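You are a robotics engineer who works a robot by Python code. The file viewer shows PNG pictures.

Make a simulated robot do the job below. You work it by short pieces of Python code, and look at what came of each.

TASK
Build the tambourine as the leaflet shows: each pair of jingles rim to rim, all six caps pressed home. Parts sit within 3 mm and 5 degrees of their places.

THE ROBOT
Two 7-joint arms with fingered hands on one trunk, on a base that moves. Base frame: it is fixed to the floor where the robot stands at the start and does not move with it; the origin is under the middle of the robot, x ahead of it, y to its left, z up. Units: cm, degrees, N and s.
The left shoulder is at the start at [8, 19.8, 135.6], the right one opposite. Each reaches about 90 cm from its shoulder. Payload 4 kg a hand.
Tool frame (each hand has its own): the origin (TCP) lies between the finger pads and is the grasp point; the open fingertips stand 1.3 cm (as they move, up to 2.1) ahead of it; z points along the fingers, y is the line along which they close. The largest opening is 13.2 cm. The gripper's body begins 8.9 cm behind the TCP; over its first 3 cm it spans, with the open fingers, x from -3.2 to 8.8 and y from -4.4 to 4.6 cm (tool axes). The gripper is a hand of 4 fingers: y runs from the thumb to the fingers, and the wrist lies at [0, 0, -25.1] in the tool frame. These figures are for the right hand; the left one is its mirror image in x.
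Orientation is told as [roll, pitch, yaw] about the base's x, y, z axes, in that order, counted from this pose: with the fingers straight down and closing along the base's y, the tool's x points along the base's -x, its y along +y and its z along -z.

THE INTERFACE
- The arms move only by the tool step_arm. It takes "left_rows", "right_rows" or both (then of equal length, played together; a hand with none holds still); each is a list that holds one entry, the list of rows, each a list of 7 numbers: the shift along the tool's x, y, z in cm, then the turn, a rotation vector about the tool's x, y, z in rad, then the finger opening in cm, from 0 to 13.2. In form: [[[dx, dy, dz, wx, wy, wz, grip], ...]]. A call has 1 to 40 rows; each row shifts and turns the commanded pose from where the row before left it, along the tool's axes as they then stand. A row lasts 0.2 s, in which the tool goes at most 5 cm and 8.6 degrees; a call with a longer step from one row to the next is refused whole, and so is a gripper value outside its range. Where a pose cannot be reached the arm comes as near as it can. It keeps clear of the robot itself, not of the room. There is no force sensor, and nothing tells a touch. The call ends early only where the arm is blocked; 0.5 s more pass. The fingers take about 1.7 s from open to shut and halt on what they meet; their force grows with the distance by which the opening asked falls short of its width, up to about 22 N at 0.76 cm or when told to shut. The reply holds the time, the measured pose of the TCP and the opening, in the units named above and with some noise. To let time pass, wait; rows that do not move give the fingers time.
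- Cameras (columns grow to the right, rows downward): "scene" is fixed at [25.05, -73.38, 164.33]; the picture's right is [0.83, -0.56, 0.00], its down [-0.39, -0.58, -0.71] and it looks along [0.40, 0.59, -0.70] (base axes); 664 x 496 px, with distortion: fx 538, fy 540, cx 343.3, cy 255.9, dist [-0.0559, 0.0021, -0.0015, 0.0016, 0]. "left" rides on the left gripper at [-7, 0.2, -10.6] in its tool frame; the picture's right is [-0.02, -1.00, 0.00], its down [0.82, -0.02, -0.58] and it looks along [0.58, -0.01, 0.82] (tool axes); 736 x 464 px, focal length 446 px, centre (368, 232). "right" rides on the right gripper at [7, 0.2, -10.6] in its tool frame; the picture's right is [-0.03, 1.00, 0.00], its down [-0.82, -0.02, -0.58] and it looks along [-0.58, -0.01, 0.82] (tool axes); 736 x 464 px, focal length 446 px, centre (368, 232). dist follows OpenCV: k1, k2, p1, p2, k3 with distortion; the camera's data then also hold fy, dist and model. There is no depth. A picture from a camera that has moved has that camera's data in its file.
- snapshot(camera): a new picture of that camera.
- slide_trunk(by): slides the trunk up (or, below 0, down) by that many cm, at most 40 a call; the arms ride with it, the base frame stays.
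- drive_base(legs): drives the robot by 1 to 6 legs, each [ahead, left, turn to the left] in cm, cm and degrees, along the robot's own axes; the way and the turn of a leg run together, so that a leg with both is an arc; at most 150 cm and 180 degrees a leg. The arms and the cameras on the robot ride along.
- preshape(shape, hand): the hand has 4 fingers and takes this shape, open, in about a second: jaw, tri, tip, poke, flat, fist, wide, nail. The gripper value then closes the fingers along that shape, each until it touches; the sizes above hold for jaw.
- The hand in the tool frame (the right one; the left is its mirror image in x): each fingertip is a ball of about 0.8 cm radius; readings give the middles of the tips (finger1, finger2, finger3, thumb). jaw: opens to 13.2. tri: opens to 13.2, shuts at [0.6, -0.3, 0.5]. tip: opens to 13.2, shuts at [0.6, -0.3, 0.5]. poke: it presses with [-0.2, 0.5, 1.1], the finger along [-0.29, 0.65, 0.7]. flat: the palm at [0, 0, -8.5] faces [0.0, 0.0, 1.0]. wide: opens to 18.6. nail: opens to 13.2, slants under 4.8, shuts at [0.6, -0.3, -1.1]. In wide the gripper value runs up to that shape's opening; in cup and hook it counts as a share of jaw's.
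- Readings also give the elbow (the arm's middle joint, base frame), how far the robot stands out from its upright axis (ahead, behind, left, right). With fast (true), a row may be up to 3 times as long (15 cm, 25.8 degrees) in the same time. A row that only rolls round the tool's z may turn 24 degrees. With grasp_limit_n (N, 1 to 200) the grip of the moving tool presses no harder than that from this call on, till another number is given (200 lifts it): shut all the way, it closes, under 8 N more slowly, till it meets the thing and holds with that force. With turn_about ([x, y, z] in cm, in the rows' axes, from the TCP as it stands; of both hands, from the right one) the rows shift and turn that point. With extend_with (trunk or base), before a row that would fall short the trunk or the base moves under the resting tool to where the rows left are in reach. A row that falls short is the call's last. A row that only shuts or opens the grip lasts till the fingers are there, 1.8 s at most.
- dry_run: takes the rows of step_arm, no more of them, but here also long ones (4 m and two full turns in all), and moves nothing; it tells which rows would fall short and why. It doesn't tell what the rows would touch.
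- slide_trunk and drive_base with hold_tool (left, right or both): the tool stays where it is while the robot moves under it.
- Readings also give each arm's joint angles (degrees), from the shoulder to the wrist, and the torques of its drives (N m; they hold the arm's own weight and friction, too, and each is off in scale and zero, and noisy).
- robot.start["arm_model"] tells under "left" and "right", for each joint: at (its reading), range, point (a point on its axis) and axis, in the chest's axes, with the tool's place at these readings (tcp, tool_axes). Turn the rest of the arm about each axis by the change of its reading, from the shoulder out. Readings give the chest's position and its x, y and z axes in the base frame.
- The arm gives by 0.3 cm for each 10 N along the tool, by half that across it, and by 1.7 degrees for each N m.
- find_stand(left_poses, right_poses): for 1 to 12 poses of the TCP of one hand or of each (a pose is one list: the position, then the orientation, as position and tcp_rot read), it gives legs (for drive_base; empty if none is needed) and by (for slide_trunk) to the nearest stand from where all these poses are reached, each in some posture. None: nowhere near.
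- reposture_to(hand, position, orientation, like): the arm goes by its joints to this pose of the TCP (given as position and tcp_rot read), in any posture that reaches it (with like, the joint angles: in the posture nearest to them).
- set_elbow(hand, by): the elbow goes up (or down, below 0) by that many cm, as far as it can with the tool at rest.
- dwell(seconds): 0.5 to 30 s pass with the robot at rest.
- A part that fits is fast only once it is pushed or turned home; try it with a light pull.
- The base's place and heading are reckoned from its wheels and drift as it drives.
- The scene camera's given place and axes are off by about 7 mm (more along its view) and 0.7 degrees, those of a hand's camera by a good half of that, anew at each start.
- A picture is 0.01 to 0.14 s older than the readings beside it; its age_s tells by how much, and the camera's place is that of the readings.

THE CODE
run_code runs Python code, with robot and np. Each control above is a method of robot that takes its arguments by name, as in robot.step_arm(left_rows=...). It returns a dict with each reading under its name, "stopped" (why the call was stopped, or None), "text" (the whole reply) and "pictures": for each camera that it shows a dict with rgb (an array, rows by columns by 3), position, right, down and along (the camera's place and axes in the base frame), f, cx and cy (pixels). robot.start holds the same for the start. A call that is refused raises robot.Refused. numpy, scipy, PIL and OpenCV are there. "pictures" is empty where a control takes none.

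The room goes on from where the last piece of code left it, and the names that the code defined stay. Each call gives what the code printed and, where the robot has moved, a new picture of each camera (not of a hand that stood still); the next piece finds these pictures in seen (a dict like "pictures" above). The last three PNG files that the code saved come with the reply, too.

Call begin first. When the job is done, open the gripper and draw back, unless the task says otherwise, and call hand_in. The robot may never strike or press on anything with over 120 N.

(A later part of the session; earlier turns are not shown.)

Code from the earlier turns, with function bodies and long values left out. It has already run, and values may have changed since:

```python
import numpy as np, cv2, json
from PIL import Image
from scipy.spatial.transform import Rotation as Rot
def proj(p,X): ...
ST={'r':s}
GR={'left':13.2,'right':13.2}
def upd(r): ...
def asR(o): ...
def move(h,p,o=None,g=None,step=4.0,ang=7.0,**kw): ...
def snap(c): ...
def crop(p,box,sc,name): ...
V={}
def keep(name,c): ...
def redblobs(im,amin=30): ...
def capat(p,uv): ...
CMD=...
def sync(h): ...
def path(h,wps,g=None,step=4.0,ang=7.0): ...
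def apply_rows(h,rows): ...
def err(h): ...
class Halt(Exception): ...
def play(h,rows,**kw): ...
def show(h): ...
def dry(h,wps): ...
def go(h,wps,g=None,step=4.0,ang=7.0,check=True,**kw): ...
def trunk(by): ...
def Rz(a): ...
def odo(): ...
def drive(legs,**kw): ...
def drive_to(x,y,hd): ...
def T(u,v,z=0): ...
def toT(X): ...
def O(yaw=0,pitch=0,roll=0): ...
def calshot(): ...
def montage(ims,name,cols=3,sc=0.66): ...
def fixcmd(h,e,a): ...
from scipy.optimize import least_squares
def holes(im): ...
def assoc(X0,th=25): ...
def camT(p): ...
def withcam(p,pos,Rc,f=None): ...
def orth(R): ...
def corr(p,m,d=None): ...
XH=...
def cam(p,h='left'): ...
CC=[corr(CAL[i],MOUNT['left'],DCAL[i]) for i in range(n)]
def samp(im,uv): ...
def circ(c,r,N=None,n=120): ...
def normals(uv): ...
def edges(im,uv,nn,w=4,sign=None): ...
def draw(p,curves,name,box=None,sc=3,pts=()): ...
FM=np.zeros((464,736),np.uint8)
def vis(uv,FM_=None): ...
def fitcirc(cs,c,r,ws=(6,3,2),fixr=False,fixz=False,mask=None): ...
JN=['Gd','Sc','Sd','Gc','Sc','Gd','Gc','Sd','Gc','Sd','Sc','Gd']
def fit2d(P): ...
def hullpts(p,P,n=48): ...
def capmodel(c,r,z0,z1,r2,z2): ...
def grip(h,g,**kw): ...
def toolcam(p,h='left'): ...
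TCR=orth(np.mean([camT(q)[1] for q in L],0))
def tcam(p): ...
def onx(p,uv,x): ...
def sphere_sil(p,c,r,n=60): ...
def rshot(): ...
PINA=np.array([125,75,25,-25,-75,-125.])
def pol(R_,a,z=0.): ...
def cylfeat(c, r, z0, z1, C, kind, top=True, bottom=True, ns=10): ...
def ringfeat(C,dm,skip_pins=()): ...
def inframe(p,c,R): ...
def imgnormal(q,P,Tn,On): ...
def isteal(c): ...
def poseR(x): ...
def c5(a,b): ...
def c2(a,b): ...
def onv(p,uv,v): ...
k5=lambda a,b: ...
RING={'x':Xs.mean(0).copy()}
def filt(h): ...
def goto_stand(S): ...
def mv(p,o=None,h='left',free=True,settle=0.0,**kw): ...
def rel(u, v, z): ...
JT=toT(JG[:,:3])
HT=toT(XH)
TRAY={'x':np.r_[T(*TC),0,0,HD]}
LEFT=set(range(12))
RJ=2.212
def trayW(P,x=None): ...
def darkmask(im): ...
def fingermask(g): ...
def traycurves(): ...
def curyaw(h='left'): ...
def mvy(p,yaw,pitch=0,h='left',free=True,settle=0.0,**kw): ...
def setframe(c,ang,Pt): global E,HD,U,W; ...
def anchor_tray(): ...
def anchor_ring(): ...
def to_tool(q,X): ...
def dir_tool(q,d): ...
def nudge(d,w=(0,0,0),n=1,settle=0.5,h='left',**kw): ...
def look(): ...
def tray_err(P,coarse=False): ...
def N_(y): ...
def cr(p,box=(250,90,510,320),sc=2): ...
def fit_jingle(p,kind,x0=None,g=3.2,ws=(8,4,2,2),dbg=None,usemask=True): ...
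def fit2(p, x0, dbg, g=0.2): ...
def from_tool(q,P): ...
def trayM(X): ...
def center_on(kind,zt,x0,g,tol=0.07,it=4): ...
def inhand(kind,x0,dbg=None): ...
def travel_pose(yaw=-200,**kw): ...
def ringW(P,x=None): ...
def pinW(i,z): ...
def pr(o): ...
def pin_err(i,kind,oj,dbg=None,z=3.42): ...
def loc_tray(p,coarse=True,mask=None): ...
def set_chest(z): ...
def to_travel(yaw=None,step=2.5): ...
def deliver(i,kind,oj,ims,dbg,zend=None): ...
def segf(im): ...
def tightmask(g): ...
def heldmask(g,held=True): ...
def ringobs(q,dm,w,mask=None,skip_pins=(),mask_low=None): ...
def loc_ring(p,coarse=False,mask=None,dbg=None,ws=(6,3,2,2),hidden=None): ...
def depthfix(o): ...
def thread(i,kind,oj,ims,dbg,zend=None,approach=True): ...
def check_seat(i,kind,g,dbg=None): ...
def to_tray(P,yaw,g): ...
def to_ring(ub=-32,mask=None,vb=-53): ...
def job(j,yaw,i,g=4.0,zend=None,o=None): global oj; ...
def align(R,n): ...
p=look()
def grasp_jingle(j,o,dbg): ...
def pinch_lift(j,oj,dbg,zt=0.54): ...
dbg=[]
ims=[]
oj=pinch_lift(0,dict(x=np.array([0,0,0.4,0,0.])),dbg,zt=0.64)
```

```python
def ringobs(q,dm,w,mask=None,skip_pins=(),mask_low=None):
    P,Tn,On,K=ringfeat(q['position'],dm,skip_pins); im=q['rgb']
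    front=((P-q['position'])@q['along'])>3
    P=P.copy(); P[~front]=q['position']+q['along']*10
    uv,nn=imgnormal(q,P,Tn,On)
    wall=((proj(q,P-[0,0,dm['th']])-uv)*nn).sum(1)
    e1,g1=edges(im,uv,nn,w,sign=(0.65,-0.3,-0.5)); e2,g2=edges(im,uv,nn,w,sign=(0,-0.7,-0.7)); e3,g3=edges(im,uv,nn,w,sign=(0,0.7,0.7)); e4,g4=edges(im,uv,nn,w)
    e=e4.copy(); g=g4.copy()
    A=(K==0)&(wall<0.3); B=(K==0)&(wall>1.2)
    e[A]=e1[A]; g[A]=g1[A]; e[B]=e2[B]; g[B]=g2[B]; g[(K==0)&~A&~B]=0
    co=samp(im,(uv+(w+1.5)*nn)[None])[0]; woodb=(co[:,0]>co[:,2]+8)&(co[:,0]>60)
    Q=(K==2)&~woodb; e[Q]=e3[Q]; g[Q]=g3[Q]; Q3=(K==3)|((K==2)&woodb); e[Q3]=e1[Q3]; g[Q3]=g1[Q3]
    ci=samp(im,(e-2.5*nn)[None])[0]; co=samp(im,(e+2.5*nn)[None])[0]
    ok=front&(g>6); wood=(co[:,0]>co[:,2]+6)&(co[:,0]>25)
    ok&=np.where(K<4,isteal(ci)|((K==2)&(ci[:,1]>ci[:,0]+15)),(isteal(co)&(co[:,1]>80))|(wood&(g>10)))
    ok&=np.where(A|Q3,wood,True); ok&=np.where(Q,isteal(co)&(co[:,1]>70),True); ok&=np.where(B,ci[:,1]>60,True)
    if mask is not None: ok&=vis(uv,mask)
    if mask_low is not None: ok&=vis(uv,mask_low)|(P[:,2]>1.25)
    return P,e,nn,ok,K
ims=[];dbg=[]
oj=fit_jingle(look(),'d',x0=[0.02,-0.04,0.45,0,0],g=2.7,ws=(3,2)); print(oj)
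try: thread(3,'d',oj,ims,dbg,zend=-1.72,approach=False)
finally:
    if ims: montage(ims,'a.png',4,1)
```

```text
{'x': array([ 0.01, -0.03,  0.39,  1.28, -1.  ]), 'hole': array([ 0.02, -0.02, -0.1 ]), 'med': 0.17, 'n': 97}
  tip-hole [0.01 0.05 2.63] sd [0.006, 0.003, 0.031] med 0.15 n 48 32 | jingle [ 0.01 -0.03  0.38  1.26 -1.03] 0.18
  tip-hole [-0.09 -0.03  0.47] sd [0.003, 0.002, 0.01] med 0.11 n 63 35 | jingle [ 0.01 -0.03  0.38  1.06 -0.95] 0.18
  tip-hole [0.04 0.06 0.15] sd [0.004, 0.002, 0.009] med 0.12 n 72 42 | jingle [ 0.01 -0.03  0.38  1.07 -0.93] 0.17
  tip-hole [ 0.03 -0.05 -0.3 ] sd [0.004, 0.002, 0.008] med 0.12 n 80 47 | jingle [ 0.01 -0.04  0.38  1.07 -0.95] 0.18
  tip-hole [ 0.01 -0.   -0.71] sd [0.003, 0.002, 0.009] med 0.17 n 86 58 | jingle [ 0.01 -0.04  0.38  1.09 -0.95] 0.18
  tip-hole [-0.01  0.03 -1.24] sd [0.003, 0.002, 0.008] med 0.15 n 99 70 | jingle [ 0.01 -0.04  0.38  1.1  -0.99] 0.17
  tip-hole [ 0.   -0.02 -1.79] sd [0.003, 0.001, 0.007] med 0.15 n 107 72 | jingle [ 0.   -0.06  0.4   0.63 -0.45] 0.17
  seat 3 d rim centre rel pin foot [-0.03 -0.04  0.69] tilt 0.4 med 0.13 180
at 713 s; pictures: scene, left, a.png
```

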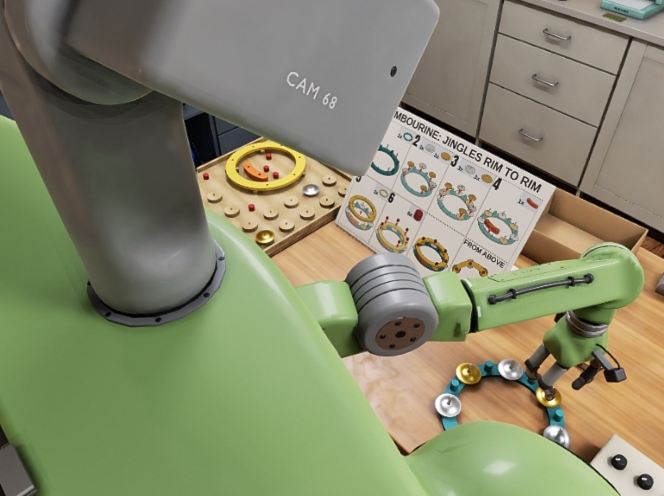

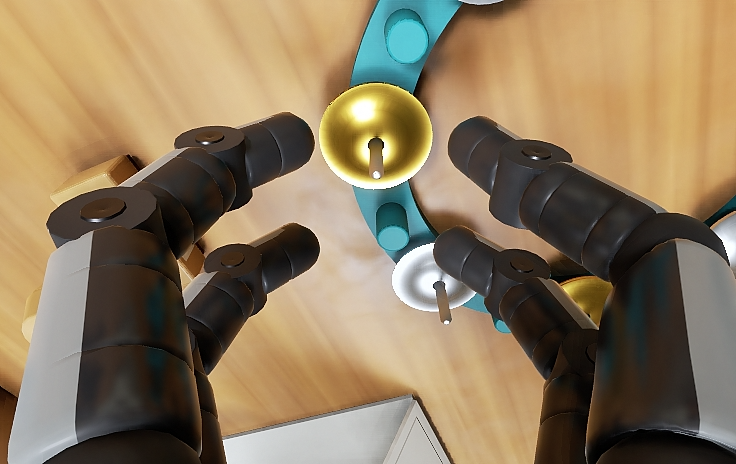

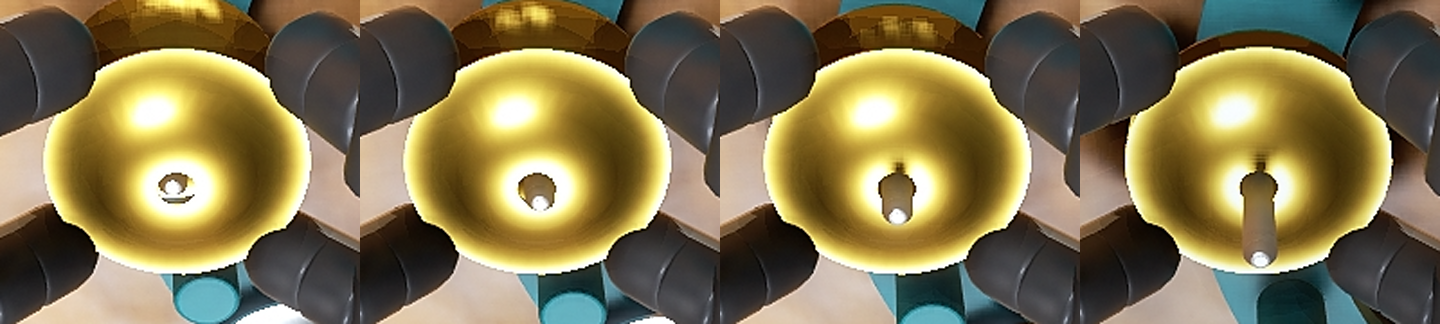

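```python
def to_tray(P,yaw,g):
    to_travel(yaw,step=4)
    if GR['left']!=g: grip('left',g)
    goto_stand(T(min(-30.8,P[0]-58),P[1]-22))
    if P[0]>30:
        go('left',[(T(26,max(P[1],10),100),None),(T(28,max(P[1],10),103),None)]); set_chest(117)
        mvy(T(30,max(P[1],10),90),yaw,settle=0.6); p=look(); o=loc_tray(p); pr(o)
        if o['med']>0.5 or o['n']<50: raise Halt('tray fit poor')
        anchor_tray()
    mvy(trayW(P)+[0,0,8 if P[0]<30 else 6],yaw,settle=0.6); p=look(); o=loc_tray(p,P[0]<=30); pr(o)
    if o['med']>0.5 or o['n']<50: raise Halt('tray fit poor')
    anchor_tray(); return o
job(2,-270,4,zend=-1.65)
```

```text
{'d': array([ 0.88,  0.41,  0.23, -0.  , -0.  , -0.43]), 'med': 0.15, 'n': 110}
{'d': array([ 0.1 ,  0.04, -0.22,  0.01, -0.04, -0.  ]), 'med': 0.12, 'n': 94}
{'d': array([ 0.06, -0.04,  0.01, -0.  ,  0.  ,  0.77]), 'med': 0.13, 'n': 191, 'nk': 109}
  tip-hole [ 0.02  0.04 -1.78] sd [0.006, 0.002, 0.008] med 0.15 n 65 39 | jingle [-0.03 -0.08  0.44  0.58 -3.2 ] 0.16
  seat 4 d rim centre rel pin foot [-0.06  0.    0.72] tilt 2.3 med 0.13 180
at 772 s; pictures: scene, right, left, a.png
```

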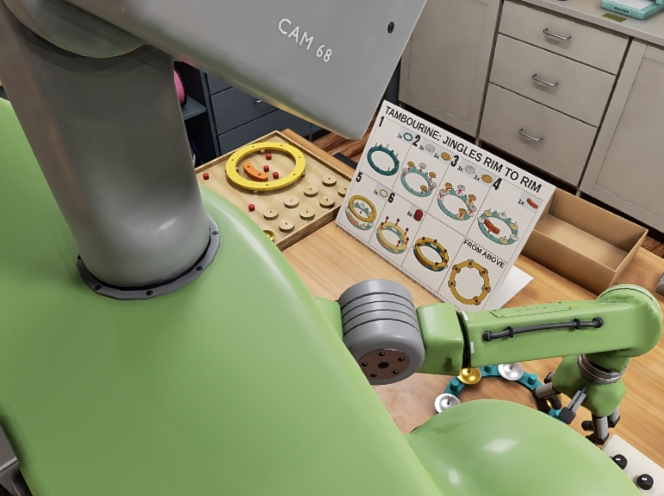

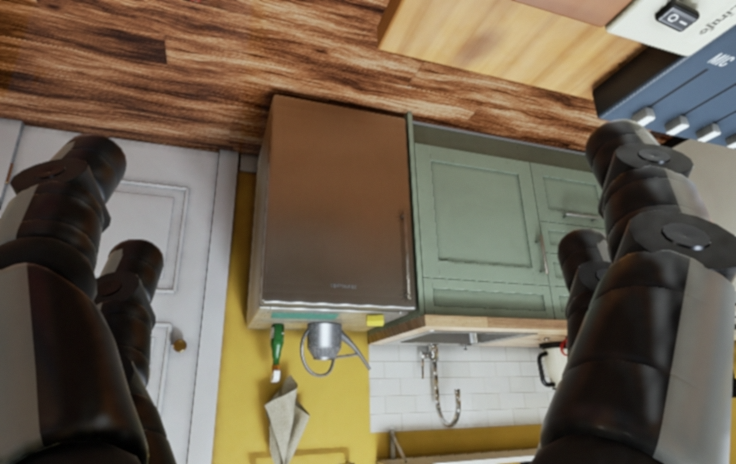

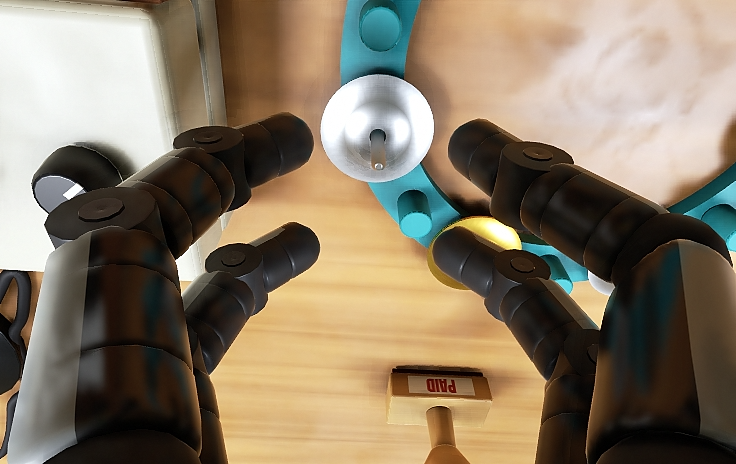

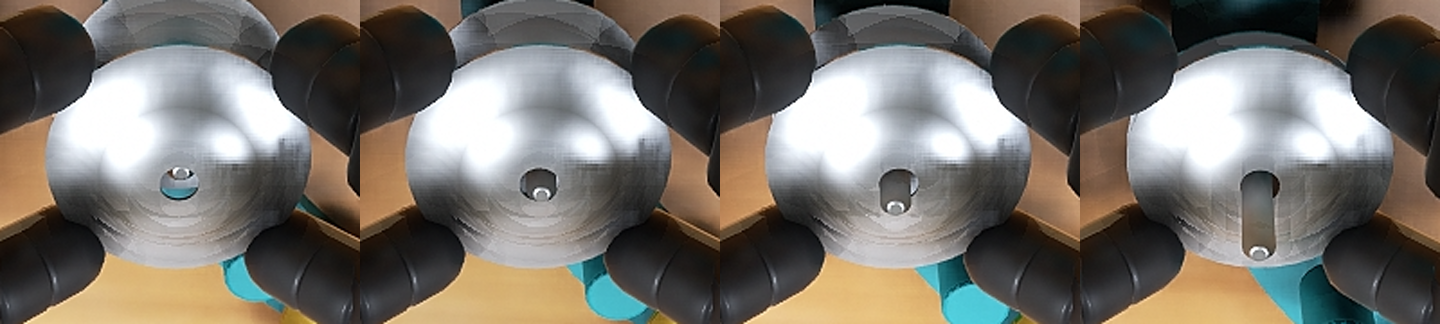

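```python
job(11,-270,5,g=3.75,zend=-1.72)
```

```text
{'d': array([ 0.78,  0.57,  0.01,  0.  , -0.  , -0.  ]), 'med': 0.12, 'n': 90}
{'d': array([-0.83, -0.45, -0.09,  0.  ,  0.  , -0.23]), 'med': 0.11, 'n': 185, 'nk': 115}
  tip-hole [ 0.03 -0.04 -1.69] sd [0.011, 0.002, 0.01] med 0.14 n 113 59 | jingle [ 0.01 -0.09  0.44 -0.2  -0.34] 0.12
  seat 5 d rim centre rel pin foot [-0.13  0.05  0.92] tilt 2.1 med 0.22 177
at 819 s; pictures: scene, left, a.png
```

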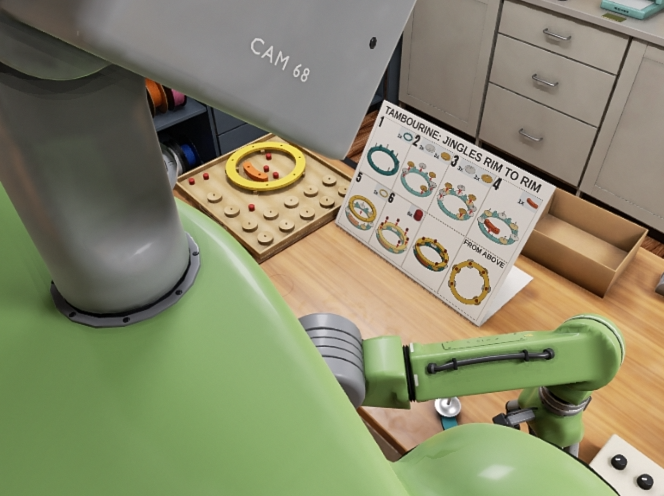

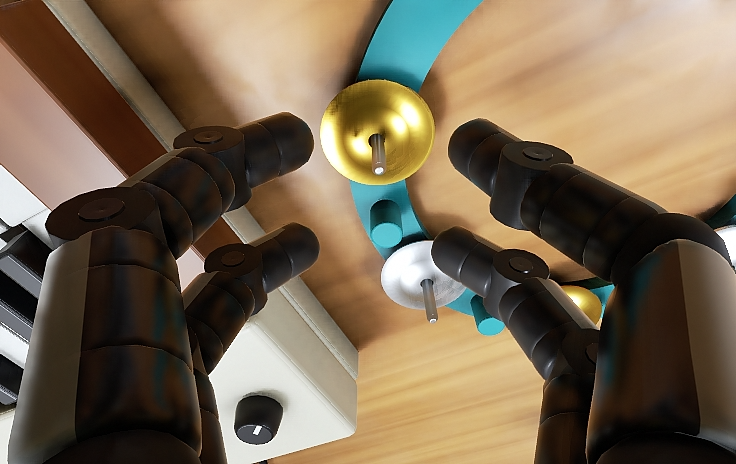

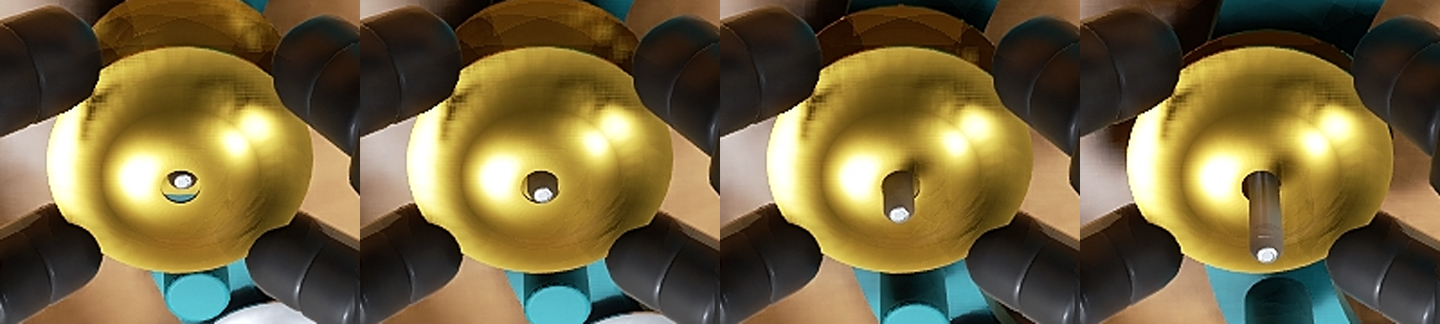

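```python
go('left',[(CMD['left'][0]+[0,0,4],None)])
mvy(T(16,-52,92),-230); grip('left',13.2,grasp_limit_n=200)
mvy(T(14.5,-50,89),-265,pitch=35,settle=0.6); p=look(); o=loc_ring(p,True,mask=FM); pr(o); show('left'); V['low1']=p
crop(p,(130,20,610,300),3,'a.png')
```

```text
{'d': array([ 0.08,  0.09, -0.01,  0.03, -0.06, -0.03]), 'med': 0.14, 'n': 384, 'nk': 203}
left [69.85, -37.54, 88.95] [0.1, 35.0, 110.0] err [-0.01 -0.08 -0.04] [-0.02  0.06 -0.11] grip 13.13 j [-5.3, -24.8, 75.1, 55.3, 76.3, -120.9, -122.6] t 824.9
at 825 s; pictures: scene, left, a.png
```

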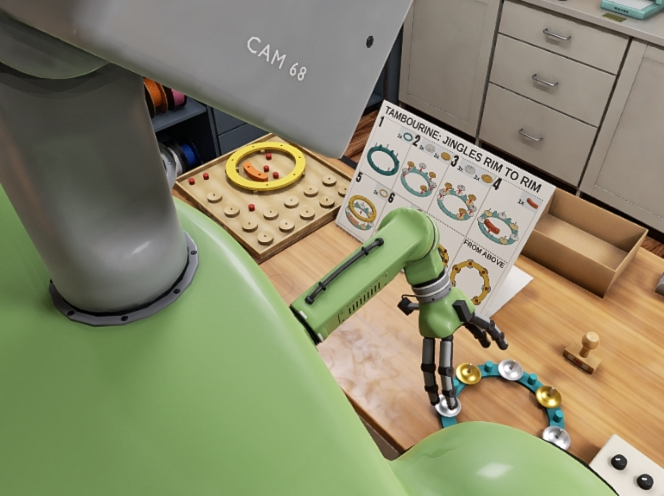

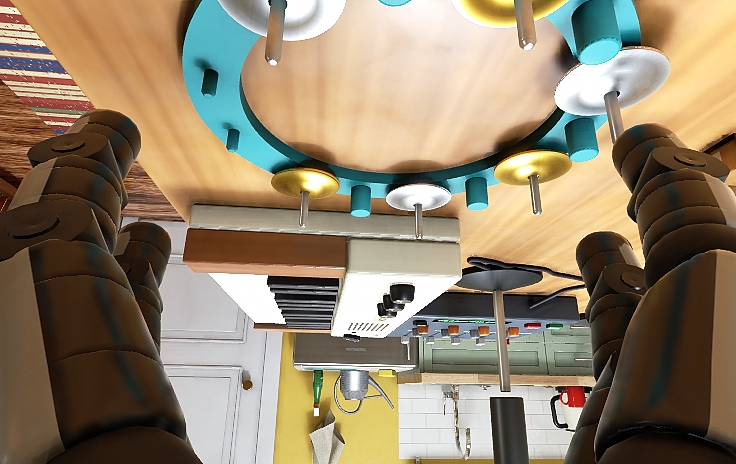

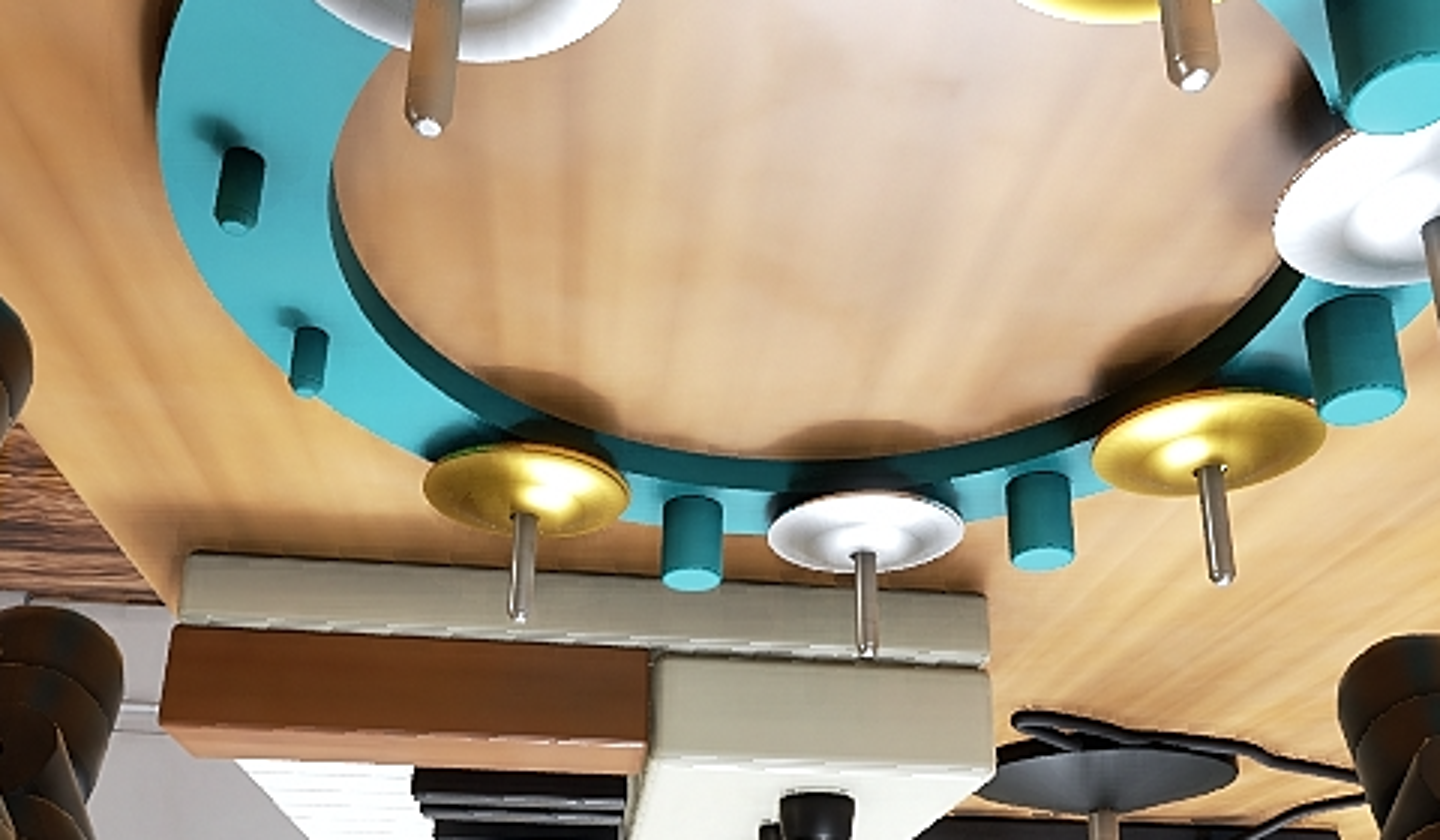

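```python
def ringcam(o): return inframe(o['q'],*poseR(RING['x']))
qq=ringcam(o)
I=draw(qq,[circ(pol(9.24,PINA[i],0.66),RJ,n=40) for i in range(6)],None,(260,135,585,235),5)
I0=draw(qq,[],None,(260,135,585,235),5)
Image.fromarray(np.vstack([I,I0])[::-1,::-1]).save('a.png')
def fit_seated(qs,i,z=0.66,ws=(3,2,1.5)):
    x=np.r_[pol(9.24,PINA[i],z),0,0]; c0=x.copy()
    for w in ws:
        D=[]
        for q in qs:
            uv=proj(q,circ(x[:3],RJ,N_(x),120)); nn=normals(uv); e,g_=edges(q['rgb'],uv,nn,w); ok=(g_>6)&vis(uv,FM); D.append((q,e,nn,ok))
        so=least_squares(lambda y:np.concatenate([((proj(q,circ(y[:3],RJ,N_(y),120))-e)*nn).sum(1)[ok] for q,e,nn,ok in D]+[(y[:2]-c0[:2])/0.05]),x,loss='cauchy',f_scale=0.5); x=so.x
    return x-np.r_[c0[:2],0,0,0],round(float(np.median(abs(so.fun))),2)
for i in (2,3,4,5): print(i,fit_seated([qq],i))
```

```text
2 (array([ 0.04,  0.02,  0.61, -0.06,  0.07]), 0.19)
3 (array([ 0.01, -0.07,  0.57,  0.29,  0.07]), 0.13)
4 (array([-0.11,  0.6 ,  0.85, -0.66,  0.61]), 0.12)
5 (array([-0.04,  0.  ,  0.63,  0.52, -0.88]), 0.22)
at 825 s; pictures: a.png
```

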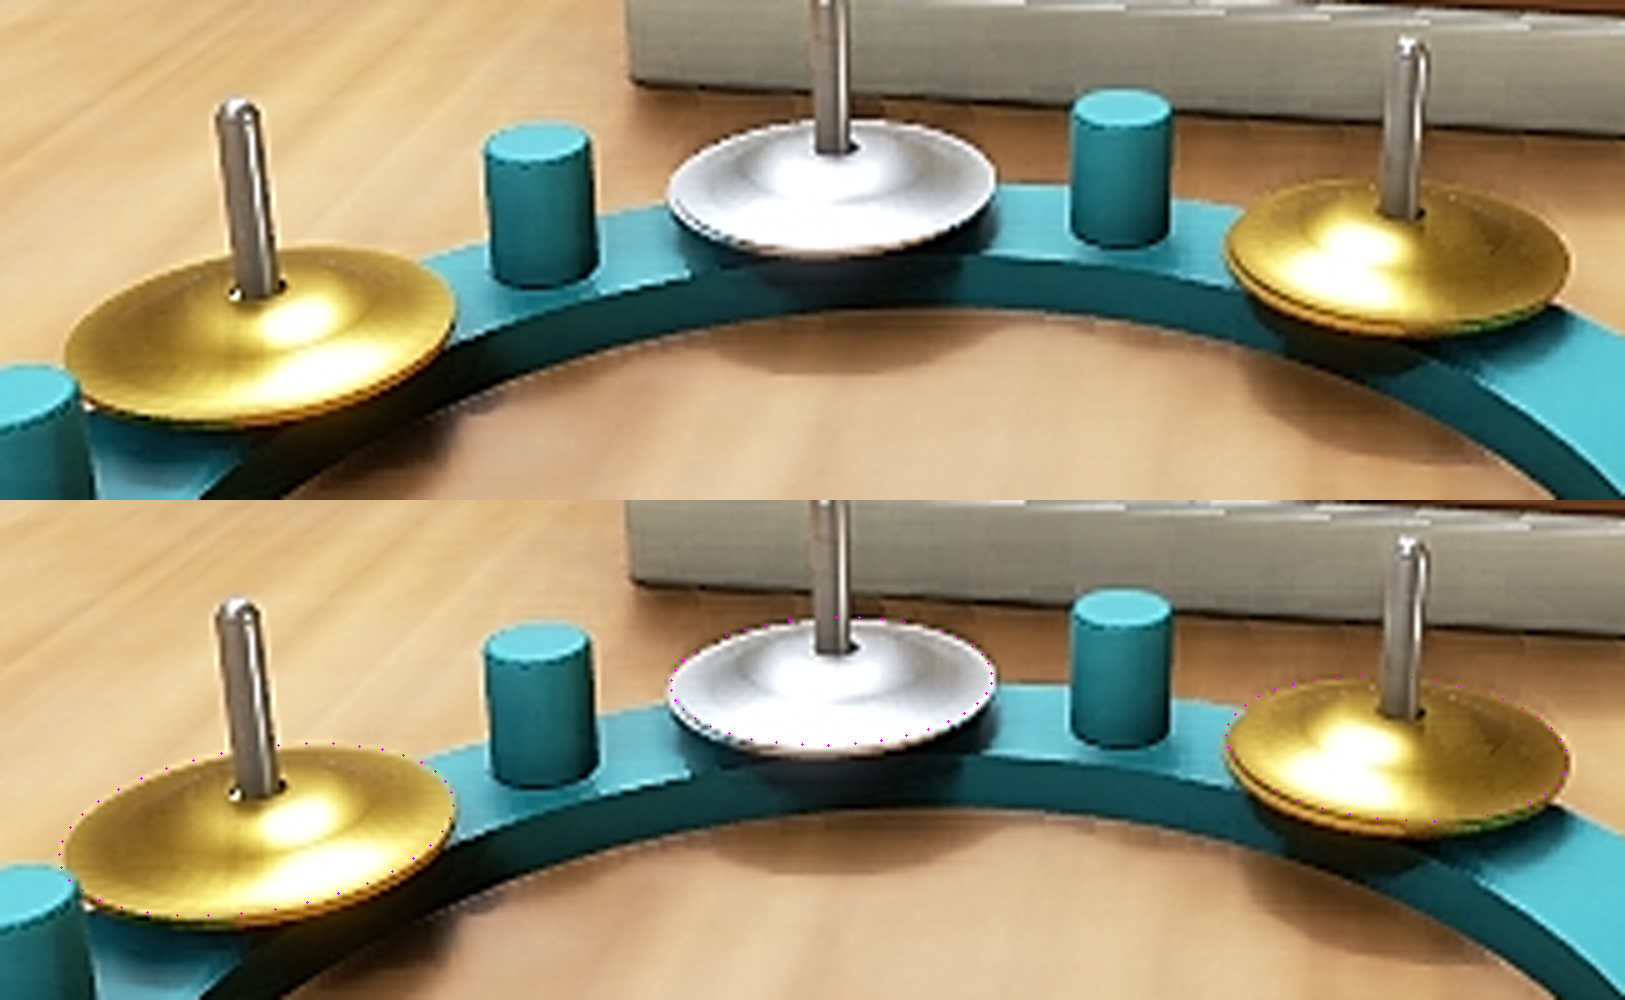

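```python
def gripoutline(a,w,z=0.,n=30):
    # frame: origin midway between the holes, x towards the ring's centre
    c0=9.24*np.cos(np.radians(15)); t=np.linspace(-a,a,2*n)
    P=[pol(9.24+w,180+t)]; e1=pol(9.24,180+a); P.append(e1+pol(w,180+a+np.linspace(0,180,n)[1:-1]))
    P.append(pol(9.24-w,180-t)); e2=pol(9.24,180-a); P.append(e2+pol(w,-a+np.linspace(0,180,n)[1:-1]))
    return np.vstack(P)+[c0,0,z]
GH=np.array([[0,2.3915,0],[0,-2.3915,0]])
gc=(XH[6]+XH[7])/2; ga=np.degrees(np.arctan2(*(XH[7]-XH[6])[1::-1]))-90; print(ga-8.7,(HT[6]+HT[7])/2)
def outn(uv):
    t=np.roll(uv,-1,0)-np.roll(uv,1,0); nn=np.stack([t[:,1],-t[:,0]],1); nn/=np.linalg.norm(nn,axis=1)[:,None]
    A=(uv[:,0]*np.roll(uv[:,1],-1)-uv[:,1]*np.roll(uv[:,0],-1)).sum()
    return nn*np.sign(A)
Qg=[inframe(p,gc,Rz(ga)) for p in CC]
x=np.array([24.,1.1,0.33])
for w in (6,3,2):
    D=[]
    for q in Qg:
        cs=[gripoutline(x[0],x[1])]+[circ(h,x[2],n=20) for h in GH]; uvs=[proj(q,c) for c in cs]; uv=np.vstack(uvs); nn=np.vstack([outn(u) for u in uvs]); e,g_=edges(q['rgb'],uv,nn,w); D.append((q,e,nn,(g_>8)&vis(uv)))
    so=least_squares(lambda y:np.concatenate([((proj(q,np.vstack([gripoutline(y[0],y[1])]+[circ(h,y[2],n=20) for h in GH]))-e)*nn).sum(1)[ok] for q,e,nn,ok in D]),x,loss='cauchy',f_scale=0.5); x=so.x
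print(x,np.median(abs(so.fun))); GP=x.copy(); GA=ga-8.7; GT=(HT[6]+HT[7])/2
for k in range(6): print(np.round(fitcirc(CC,XH[k],0.3,(2,1.5))[0][3],3),end=' ')
draw(Qg[8],[gripoutline(*GP[:2]),gripoutline(*GP[:2],z=-1.72)]+[circ(h,GP[2],n=20) for h in GH],'a.png',(270,50,520,240),4);
```

```text
0.5926148725397873 [25.57 26.97 82.22]
[22.92  1.11  0.35] 0.12181424183217067
0.306 0.304 0.299 0.297 0.302 0.305
at 825 s; pictures: a.png
```

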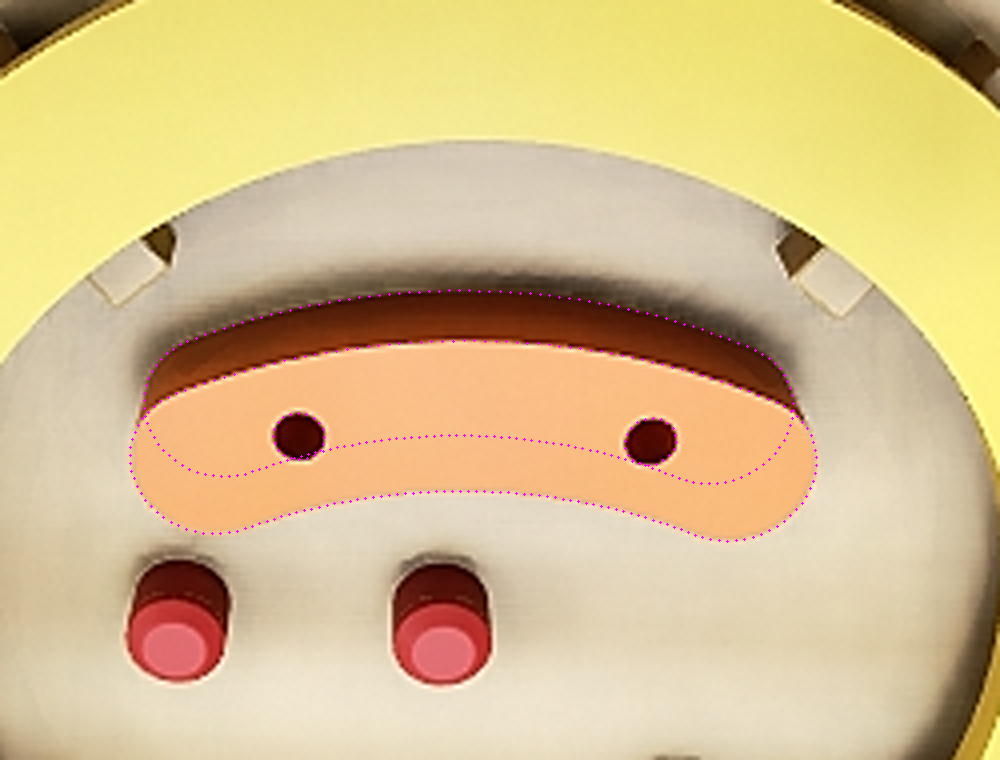

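```python
def isorange(c): return (c[...,0]>c[...,1]+28)&(c[...,1]>c[...,2]+12)&(c[...,0]>90)&(c[...,0]-c[...,2]>65)
GC=[gripoutline(*GP[:2])]+[circ(h,GP[2],n=24) for h in GH]
def fit_obj(p,curves,c,R,mask,ws=(8,4,2,2),tilt_sd=3.,dbg=None,box=(230,60,530,340),test=None,sc=2):
    # pose (c,R) of a flat outline in the tool frame
    q0=tcam(p); im=p['rgb']; P=np.vstack(curves); x=np.zeros(6)
    def cr_(y): return c+y[:3],Rot.from_rotvec(np.radians(y[3:])).as_matrix()@R
    for w in ws:
        q=inframe(q0,*cr_(x)); uvs=[proj(q,k) for k in curves]; uv=np.vstack(uvs); nn=np.vstack([outn(u) for u in uvs]); e,g_=edges(im,uv,nn,w); ok=(g_>6)&vis(uv,mask)&(((P-q['position'])@q['along'])>3)
        if test is not None: ok&=test(q,P,e,nn,im)
        so=least_squares(lambda y:np.r_[((proj(inframe(q0,*cr_(y)),P[ok])-e[ok])*nn[ok]).sum(1),y[3:5]/tilt_sd],x,loss='cauchy',f_scale=0.6 if w<6 else 2); x=so.x
    c1,R1=cr_(x)
    if dbg is not None: dbg.append(draw(inframe(q0,c1,R1),curves,None,box,sc,pts=e[ok]))
    return dict(c=c1,R=R1,med=round(float(np.median(abs(so.fun))),2),n=int(ok.sum()),dx=x)
def Rtool(q,Rw): return TCR@camT(q)[1].T@Rw
mvy(T(16,-48,92),-265); 
o=to_tray(GT,-270,2.95)
t=to_tool(o['q'],trayW(GT)); Rg=Rtool(o['q'],poseR(TRAY['x'])[1]@Rz(GA)); dbg=[]
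og=fit_obj(V['tmp'],GC,t,Rg,tightmask(2.95),dbg=dbg,box=(230,0,530,280)); print(og); Image.fromarray(dbg[0]).save('a.png')
```

```text
{'d': array([ 0.22,  0.88,  0.05,  0.  , -0.01,  0.  ]), 'med': 0.14, 'n': 113}
{'c': array([-0.87, -0.25,  8.02]), 'R': array([[-0.02, -1.  ,  0.  ],
       [-1.  ,  0.02, -0.  ],
       [ 0.  , -0.  , -1.  ]]), 'med': 0.16, 'n': 187, 'dx': array([ 0.03, -0.  , -0.02, -0.21, -0.03, -0.43])}
at 836 s; pictures: scene, right, left, a.png
```

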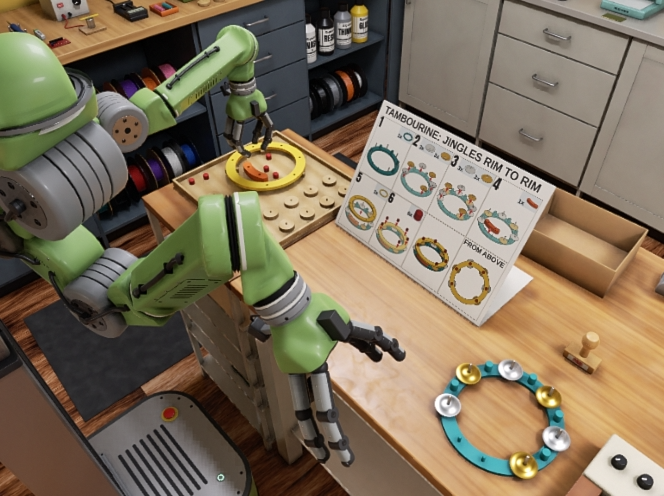

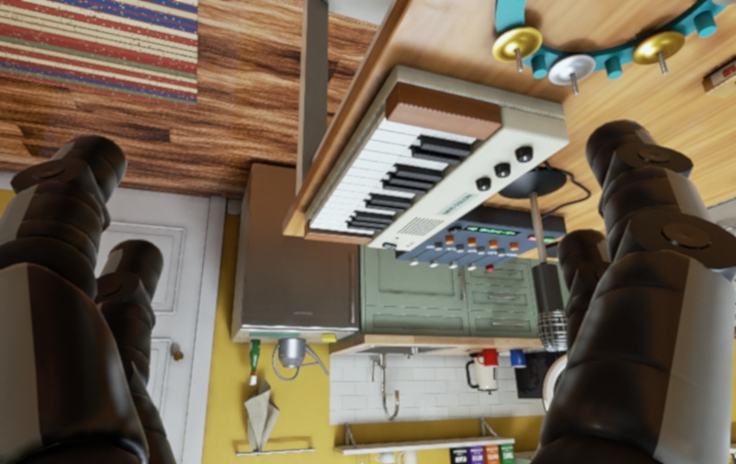

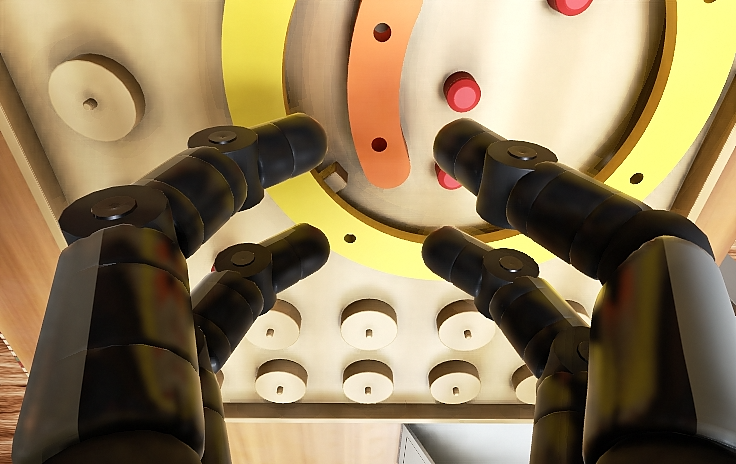

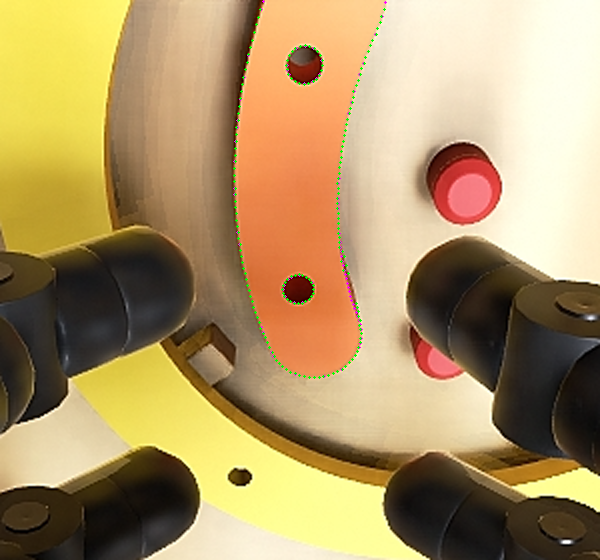

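```python
def servo_obj(ob,curves,ct,Rt,mask,n=1,yawonly=True,**kw):
    # move the hand so that the object comes to (ct,Rt) in the tool frame, then look again
    Rd=ob['R']@Rt.T; w=Rot.from_matrix(Rd).as_rotvec()
    if yawonly: w[:2]=0
    Rd=Rot.from_rotvec(w).as_matrix(); d=ob['c']-Rd@np.array(ct)
    nudge(d,w,n=n); o2=fit_obj(look(),curves,np.array(ct,float),Rd.T@ob['R'],mask,**kw)
    print('  obj',o2['c'],'rot',np.degrees(Rot.from_matrix(o2['R']@Rt.T).as_rotvec()),'med',o2['med'],o2['n']); return o2
RG0=np.array([[0,-1,0],[-1,0,0],[0,0,-1.]]); M=tightmask(2.95); dbg=[]
og=servo_obj(og,GC,(-0.2,-0.13,2.2),RG0,M,ws=(12,6,3,2))
og=servo_obj(og,GC,(-0.2,-0.13,1.0),RG0,M,n=2,ws=(10,6,3,2))
og=servo_obj(og,GC,(-0.2,-0.13,0.2),RG0,M,n=2,dbg=dbg); Image.fromarray(dbg[0]).save('a.png')
```

```text
obj [-0.07 -0.51  1.99] rot [-0.12  0.07 -0.35] med 0.18 209
  obj [-0.18 -0.21  0.95] rot [0.13 0.11 0.17] med 0.17 222
  obj [-0.18 -0.1   0.32] rot [0.34 0.03 0.18] med 0.17 222
at 840 s; pictures: scene, left, a.png
```

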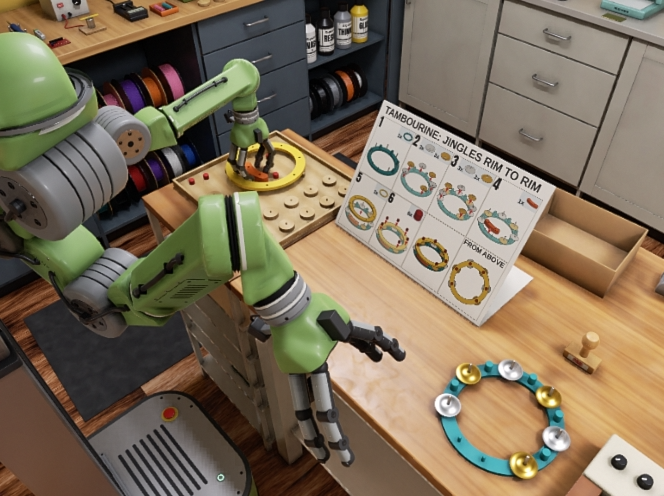

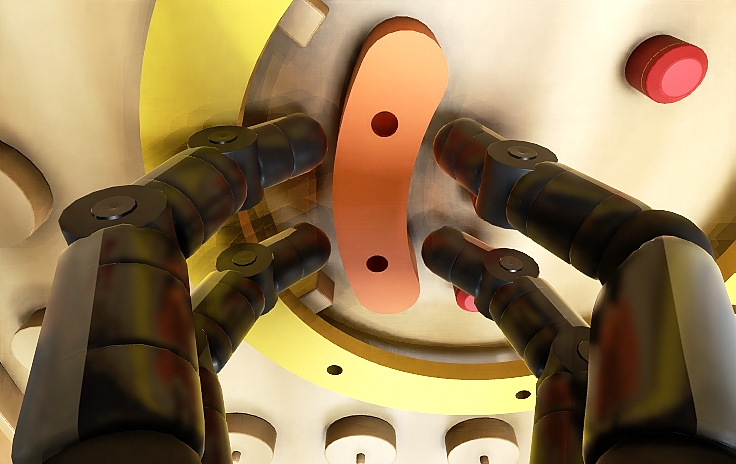

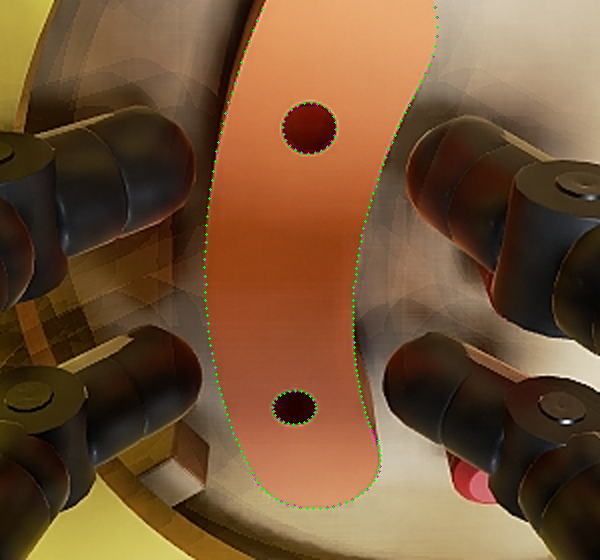

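```python
grip('left',2.55,grasp_limit_n=5); M=tightmask(2.3); dbg=[]
og=servo_obj(og,GC,(-0.18,-0.15,0.02),RG0,M,n=2)
r=grip('left',1.5,grasp_limit_n=5); r=upd(robot.dwell(seconds=1.2)); print(r['left_grip_width'],r['left_fingertips'])
def refit(ob,curves,mask,**kw):
    o2=fit_obj(look(),curves,ob['c'],ob['R'],mask,**kw); print('  held',o2['c'],'turn',o2['dx'][3:],'med',o2['med'],o2['n'],'w',ST['r']['left_grip_width']); return o2
M=tightmask(2.0)
og=refit(og,GC,M,dbg=dbg); nudge([0,0,-0.6],n=2); og=refit(og,GC,M,dbg=dbg); print(np.degrees(Rot.from_matrix(og['R']@RG0.T).as_rotvec()))
Image.fromarray(np.hstack(dbg)).save('a.png')
```

```text
obj [-0.18 -0.15  0.09] rot [0.04 0.03 1.02] med 0.17 185
2.02 [[-1.78, 1.71, 0.5], [1.76, 1.85, 0.45], [1.84, -1.68, 0.46], [-1.79, -1.8, 0.52]]
  held [-0.18 -0.14  0.  ] turn [-0.39 -0.01  0.41] med 0.17 172 w 2.02
  held [-0.18 -0.14 -0.  ] turn [-0.43  0.15  0.1 ] med 0.21 172 w 2.04
[-0.78  0.17  1.53]
at 846 s; pictures: scene, left, a.png
```

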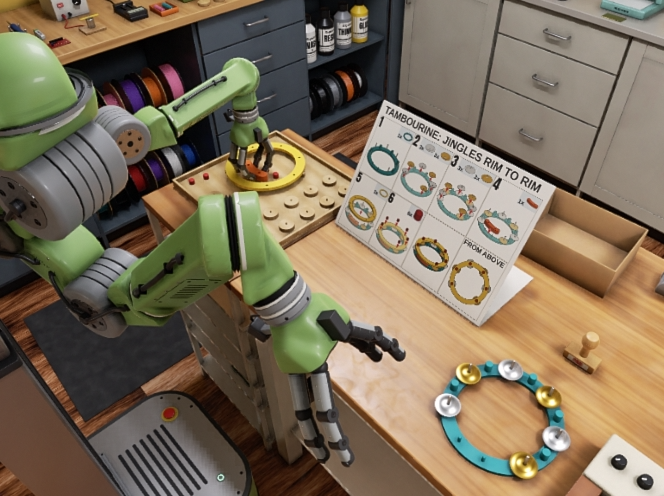

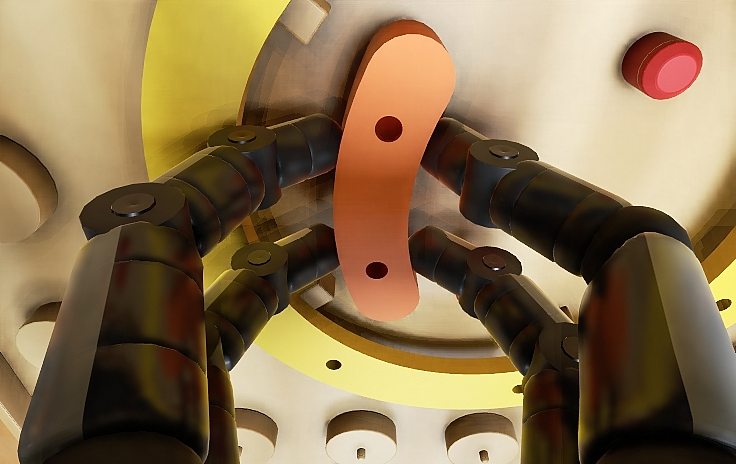

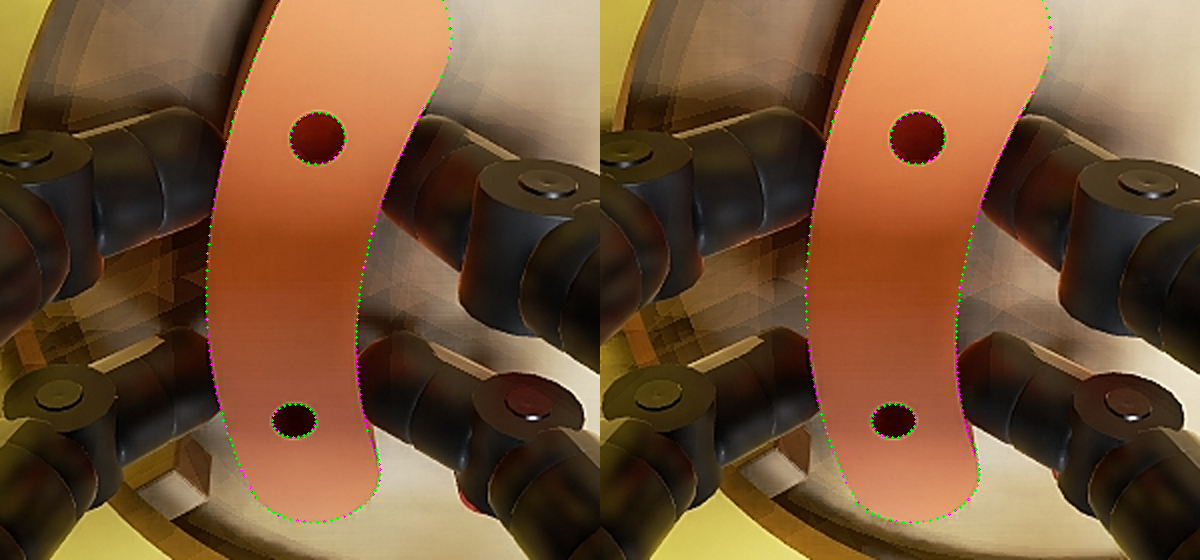

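```python
go('left',[(CMD['left'][0]+[0,0,7],None)],step=1.2)
def objmask(ob,curves,h,g):
    M=tightmask(g); q=inframe(tcam(V['jaw3.2']),ob['c'],ob['R'])
    top=curves[0]; bot=top-[0,0,h]; a=proj(q,top); b=proj(q,bot); K=np.zeros_like(M)
    cv2.fillPoly(K,[a.astype(np.int32)],1); cv2.fillPoly(K,[b.astype(np.int32)],1)
    for k in range(len(a)): cv2.fillConvexPoly(K,cv2.convexHull(np.array([a[k],a[k-1],b[k],b[k-1]]).astype(np.int32)),1)
    return M|cv2.dilate(K,np.ones((7,7),np.uint8))
MG=objmask(og,GC,1.72,2.0)
def to_ring(ub=-32,mask=None,vb=-53,nmin=100,z=9):
    if ST['r']['chest position'][2]<125:
        mvy(T(28,max(10,toT(CMD['left'][0])[1]),90.5),curyaw(),step=2.5); set_chest(129)
    to_travel(max(curyaw(),-220))
    goto_stand(T(ub,vb))
    mvy(ringW([-3,2,z]),-180,step=2.5,settle=0.6); p=look(); o=loc_ring(p,True,mask=mask); pr(o)
    if o['med']>0.35 or o['n']<nmin: raise Halt('ring fit poor')
    anchor_ring(); return o
o=to_ring(-40,MG,nmin=80); og=refit(og,GC,M)
G0=np.array([-9.24*np.cos(np.radians(15)),0,0])
def place_tf(ob,q,Pr,Rr=np.eye(3)):
    # shift and turn (tool frame) that bring the held object to ring-frame pose (Pr,Rr)
    ct=to_tool(q,ringW(Pr)); Rt=Rtool(q,poseR(RING['x'])[1]@Rr); Rd=Rt@ob['R'].T
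    return ct,Rt,Rot.from_matrix(Rd).as_rotvec()
Rw=poseR(RING['x'])[1]@og['R'].T; pw=ringW(G0+[0,0,1.72+1.2+2.5])-Rw@og['c']
mvy(pw+[0,0,2],-268,step=2.5); mv(pw,Rw,settle=0.6); dbg=[]
p=look(); o=loc_ring(p,mask=MG,dbg=dbg); pr(o); ct,Rt,w=place_tf(og,o['q'],G0+[0,0,1.72+1.2]); print(ct-og['c'],np.degrees(w)); Image.fromarray(dbg[0]).save('a.png')
```

```text
{'d': array([ 0.23,  0.04, -0.01,  0.  , -0.01,  0.68]), 'med': 0.14, 'n': 158, 'nk': 89}
  held [-0.18 -0.11 -0.02] turn [ 1.1  -0.51 -0.17] med 0.16 167 w 2.23
{'d': array([ 0.06,  0.12,  0.03, -0.  ,  0.01, -0.01]), 'med': 0.06, 'n': 33, 'nk': 8}
[-0.12 -0.29  2.56] [-0.07 -0.22 -0.1 ]
at 861 s; pictures: scene, right, left, a.png
```

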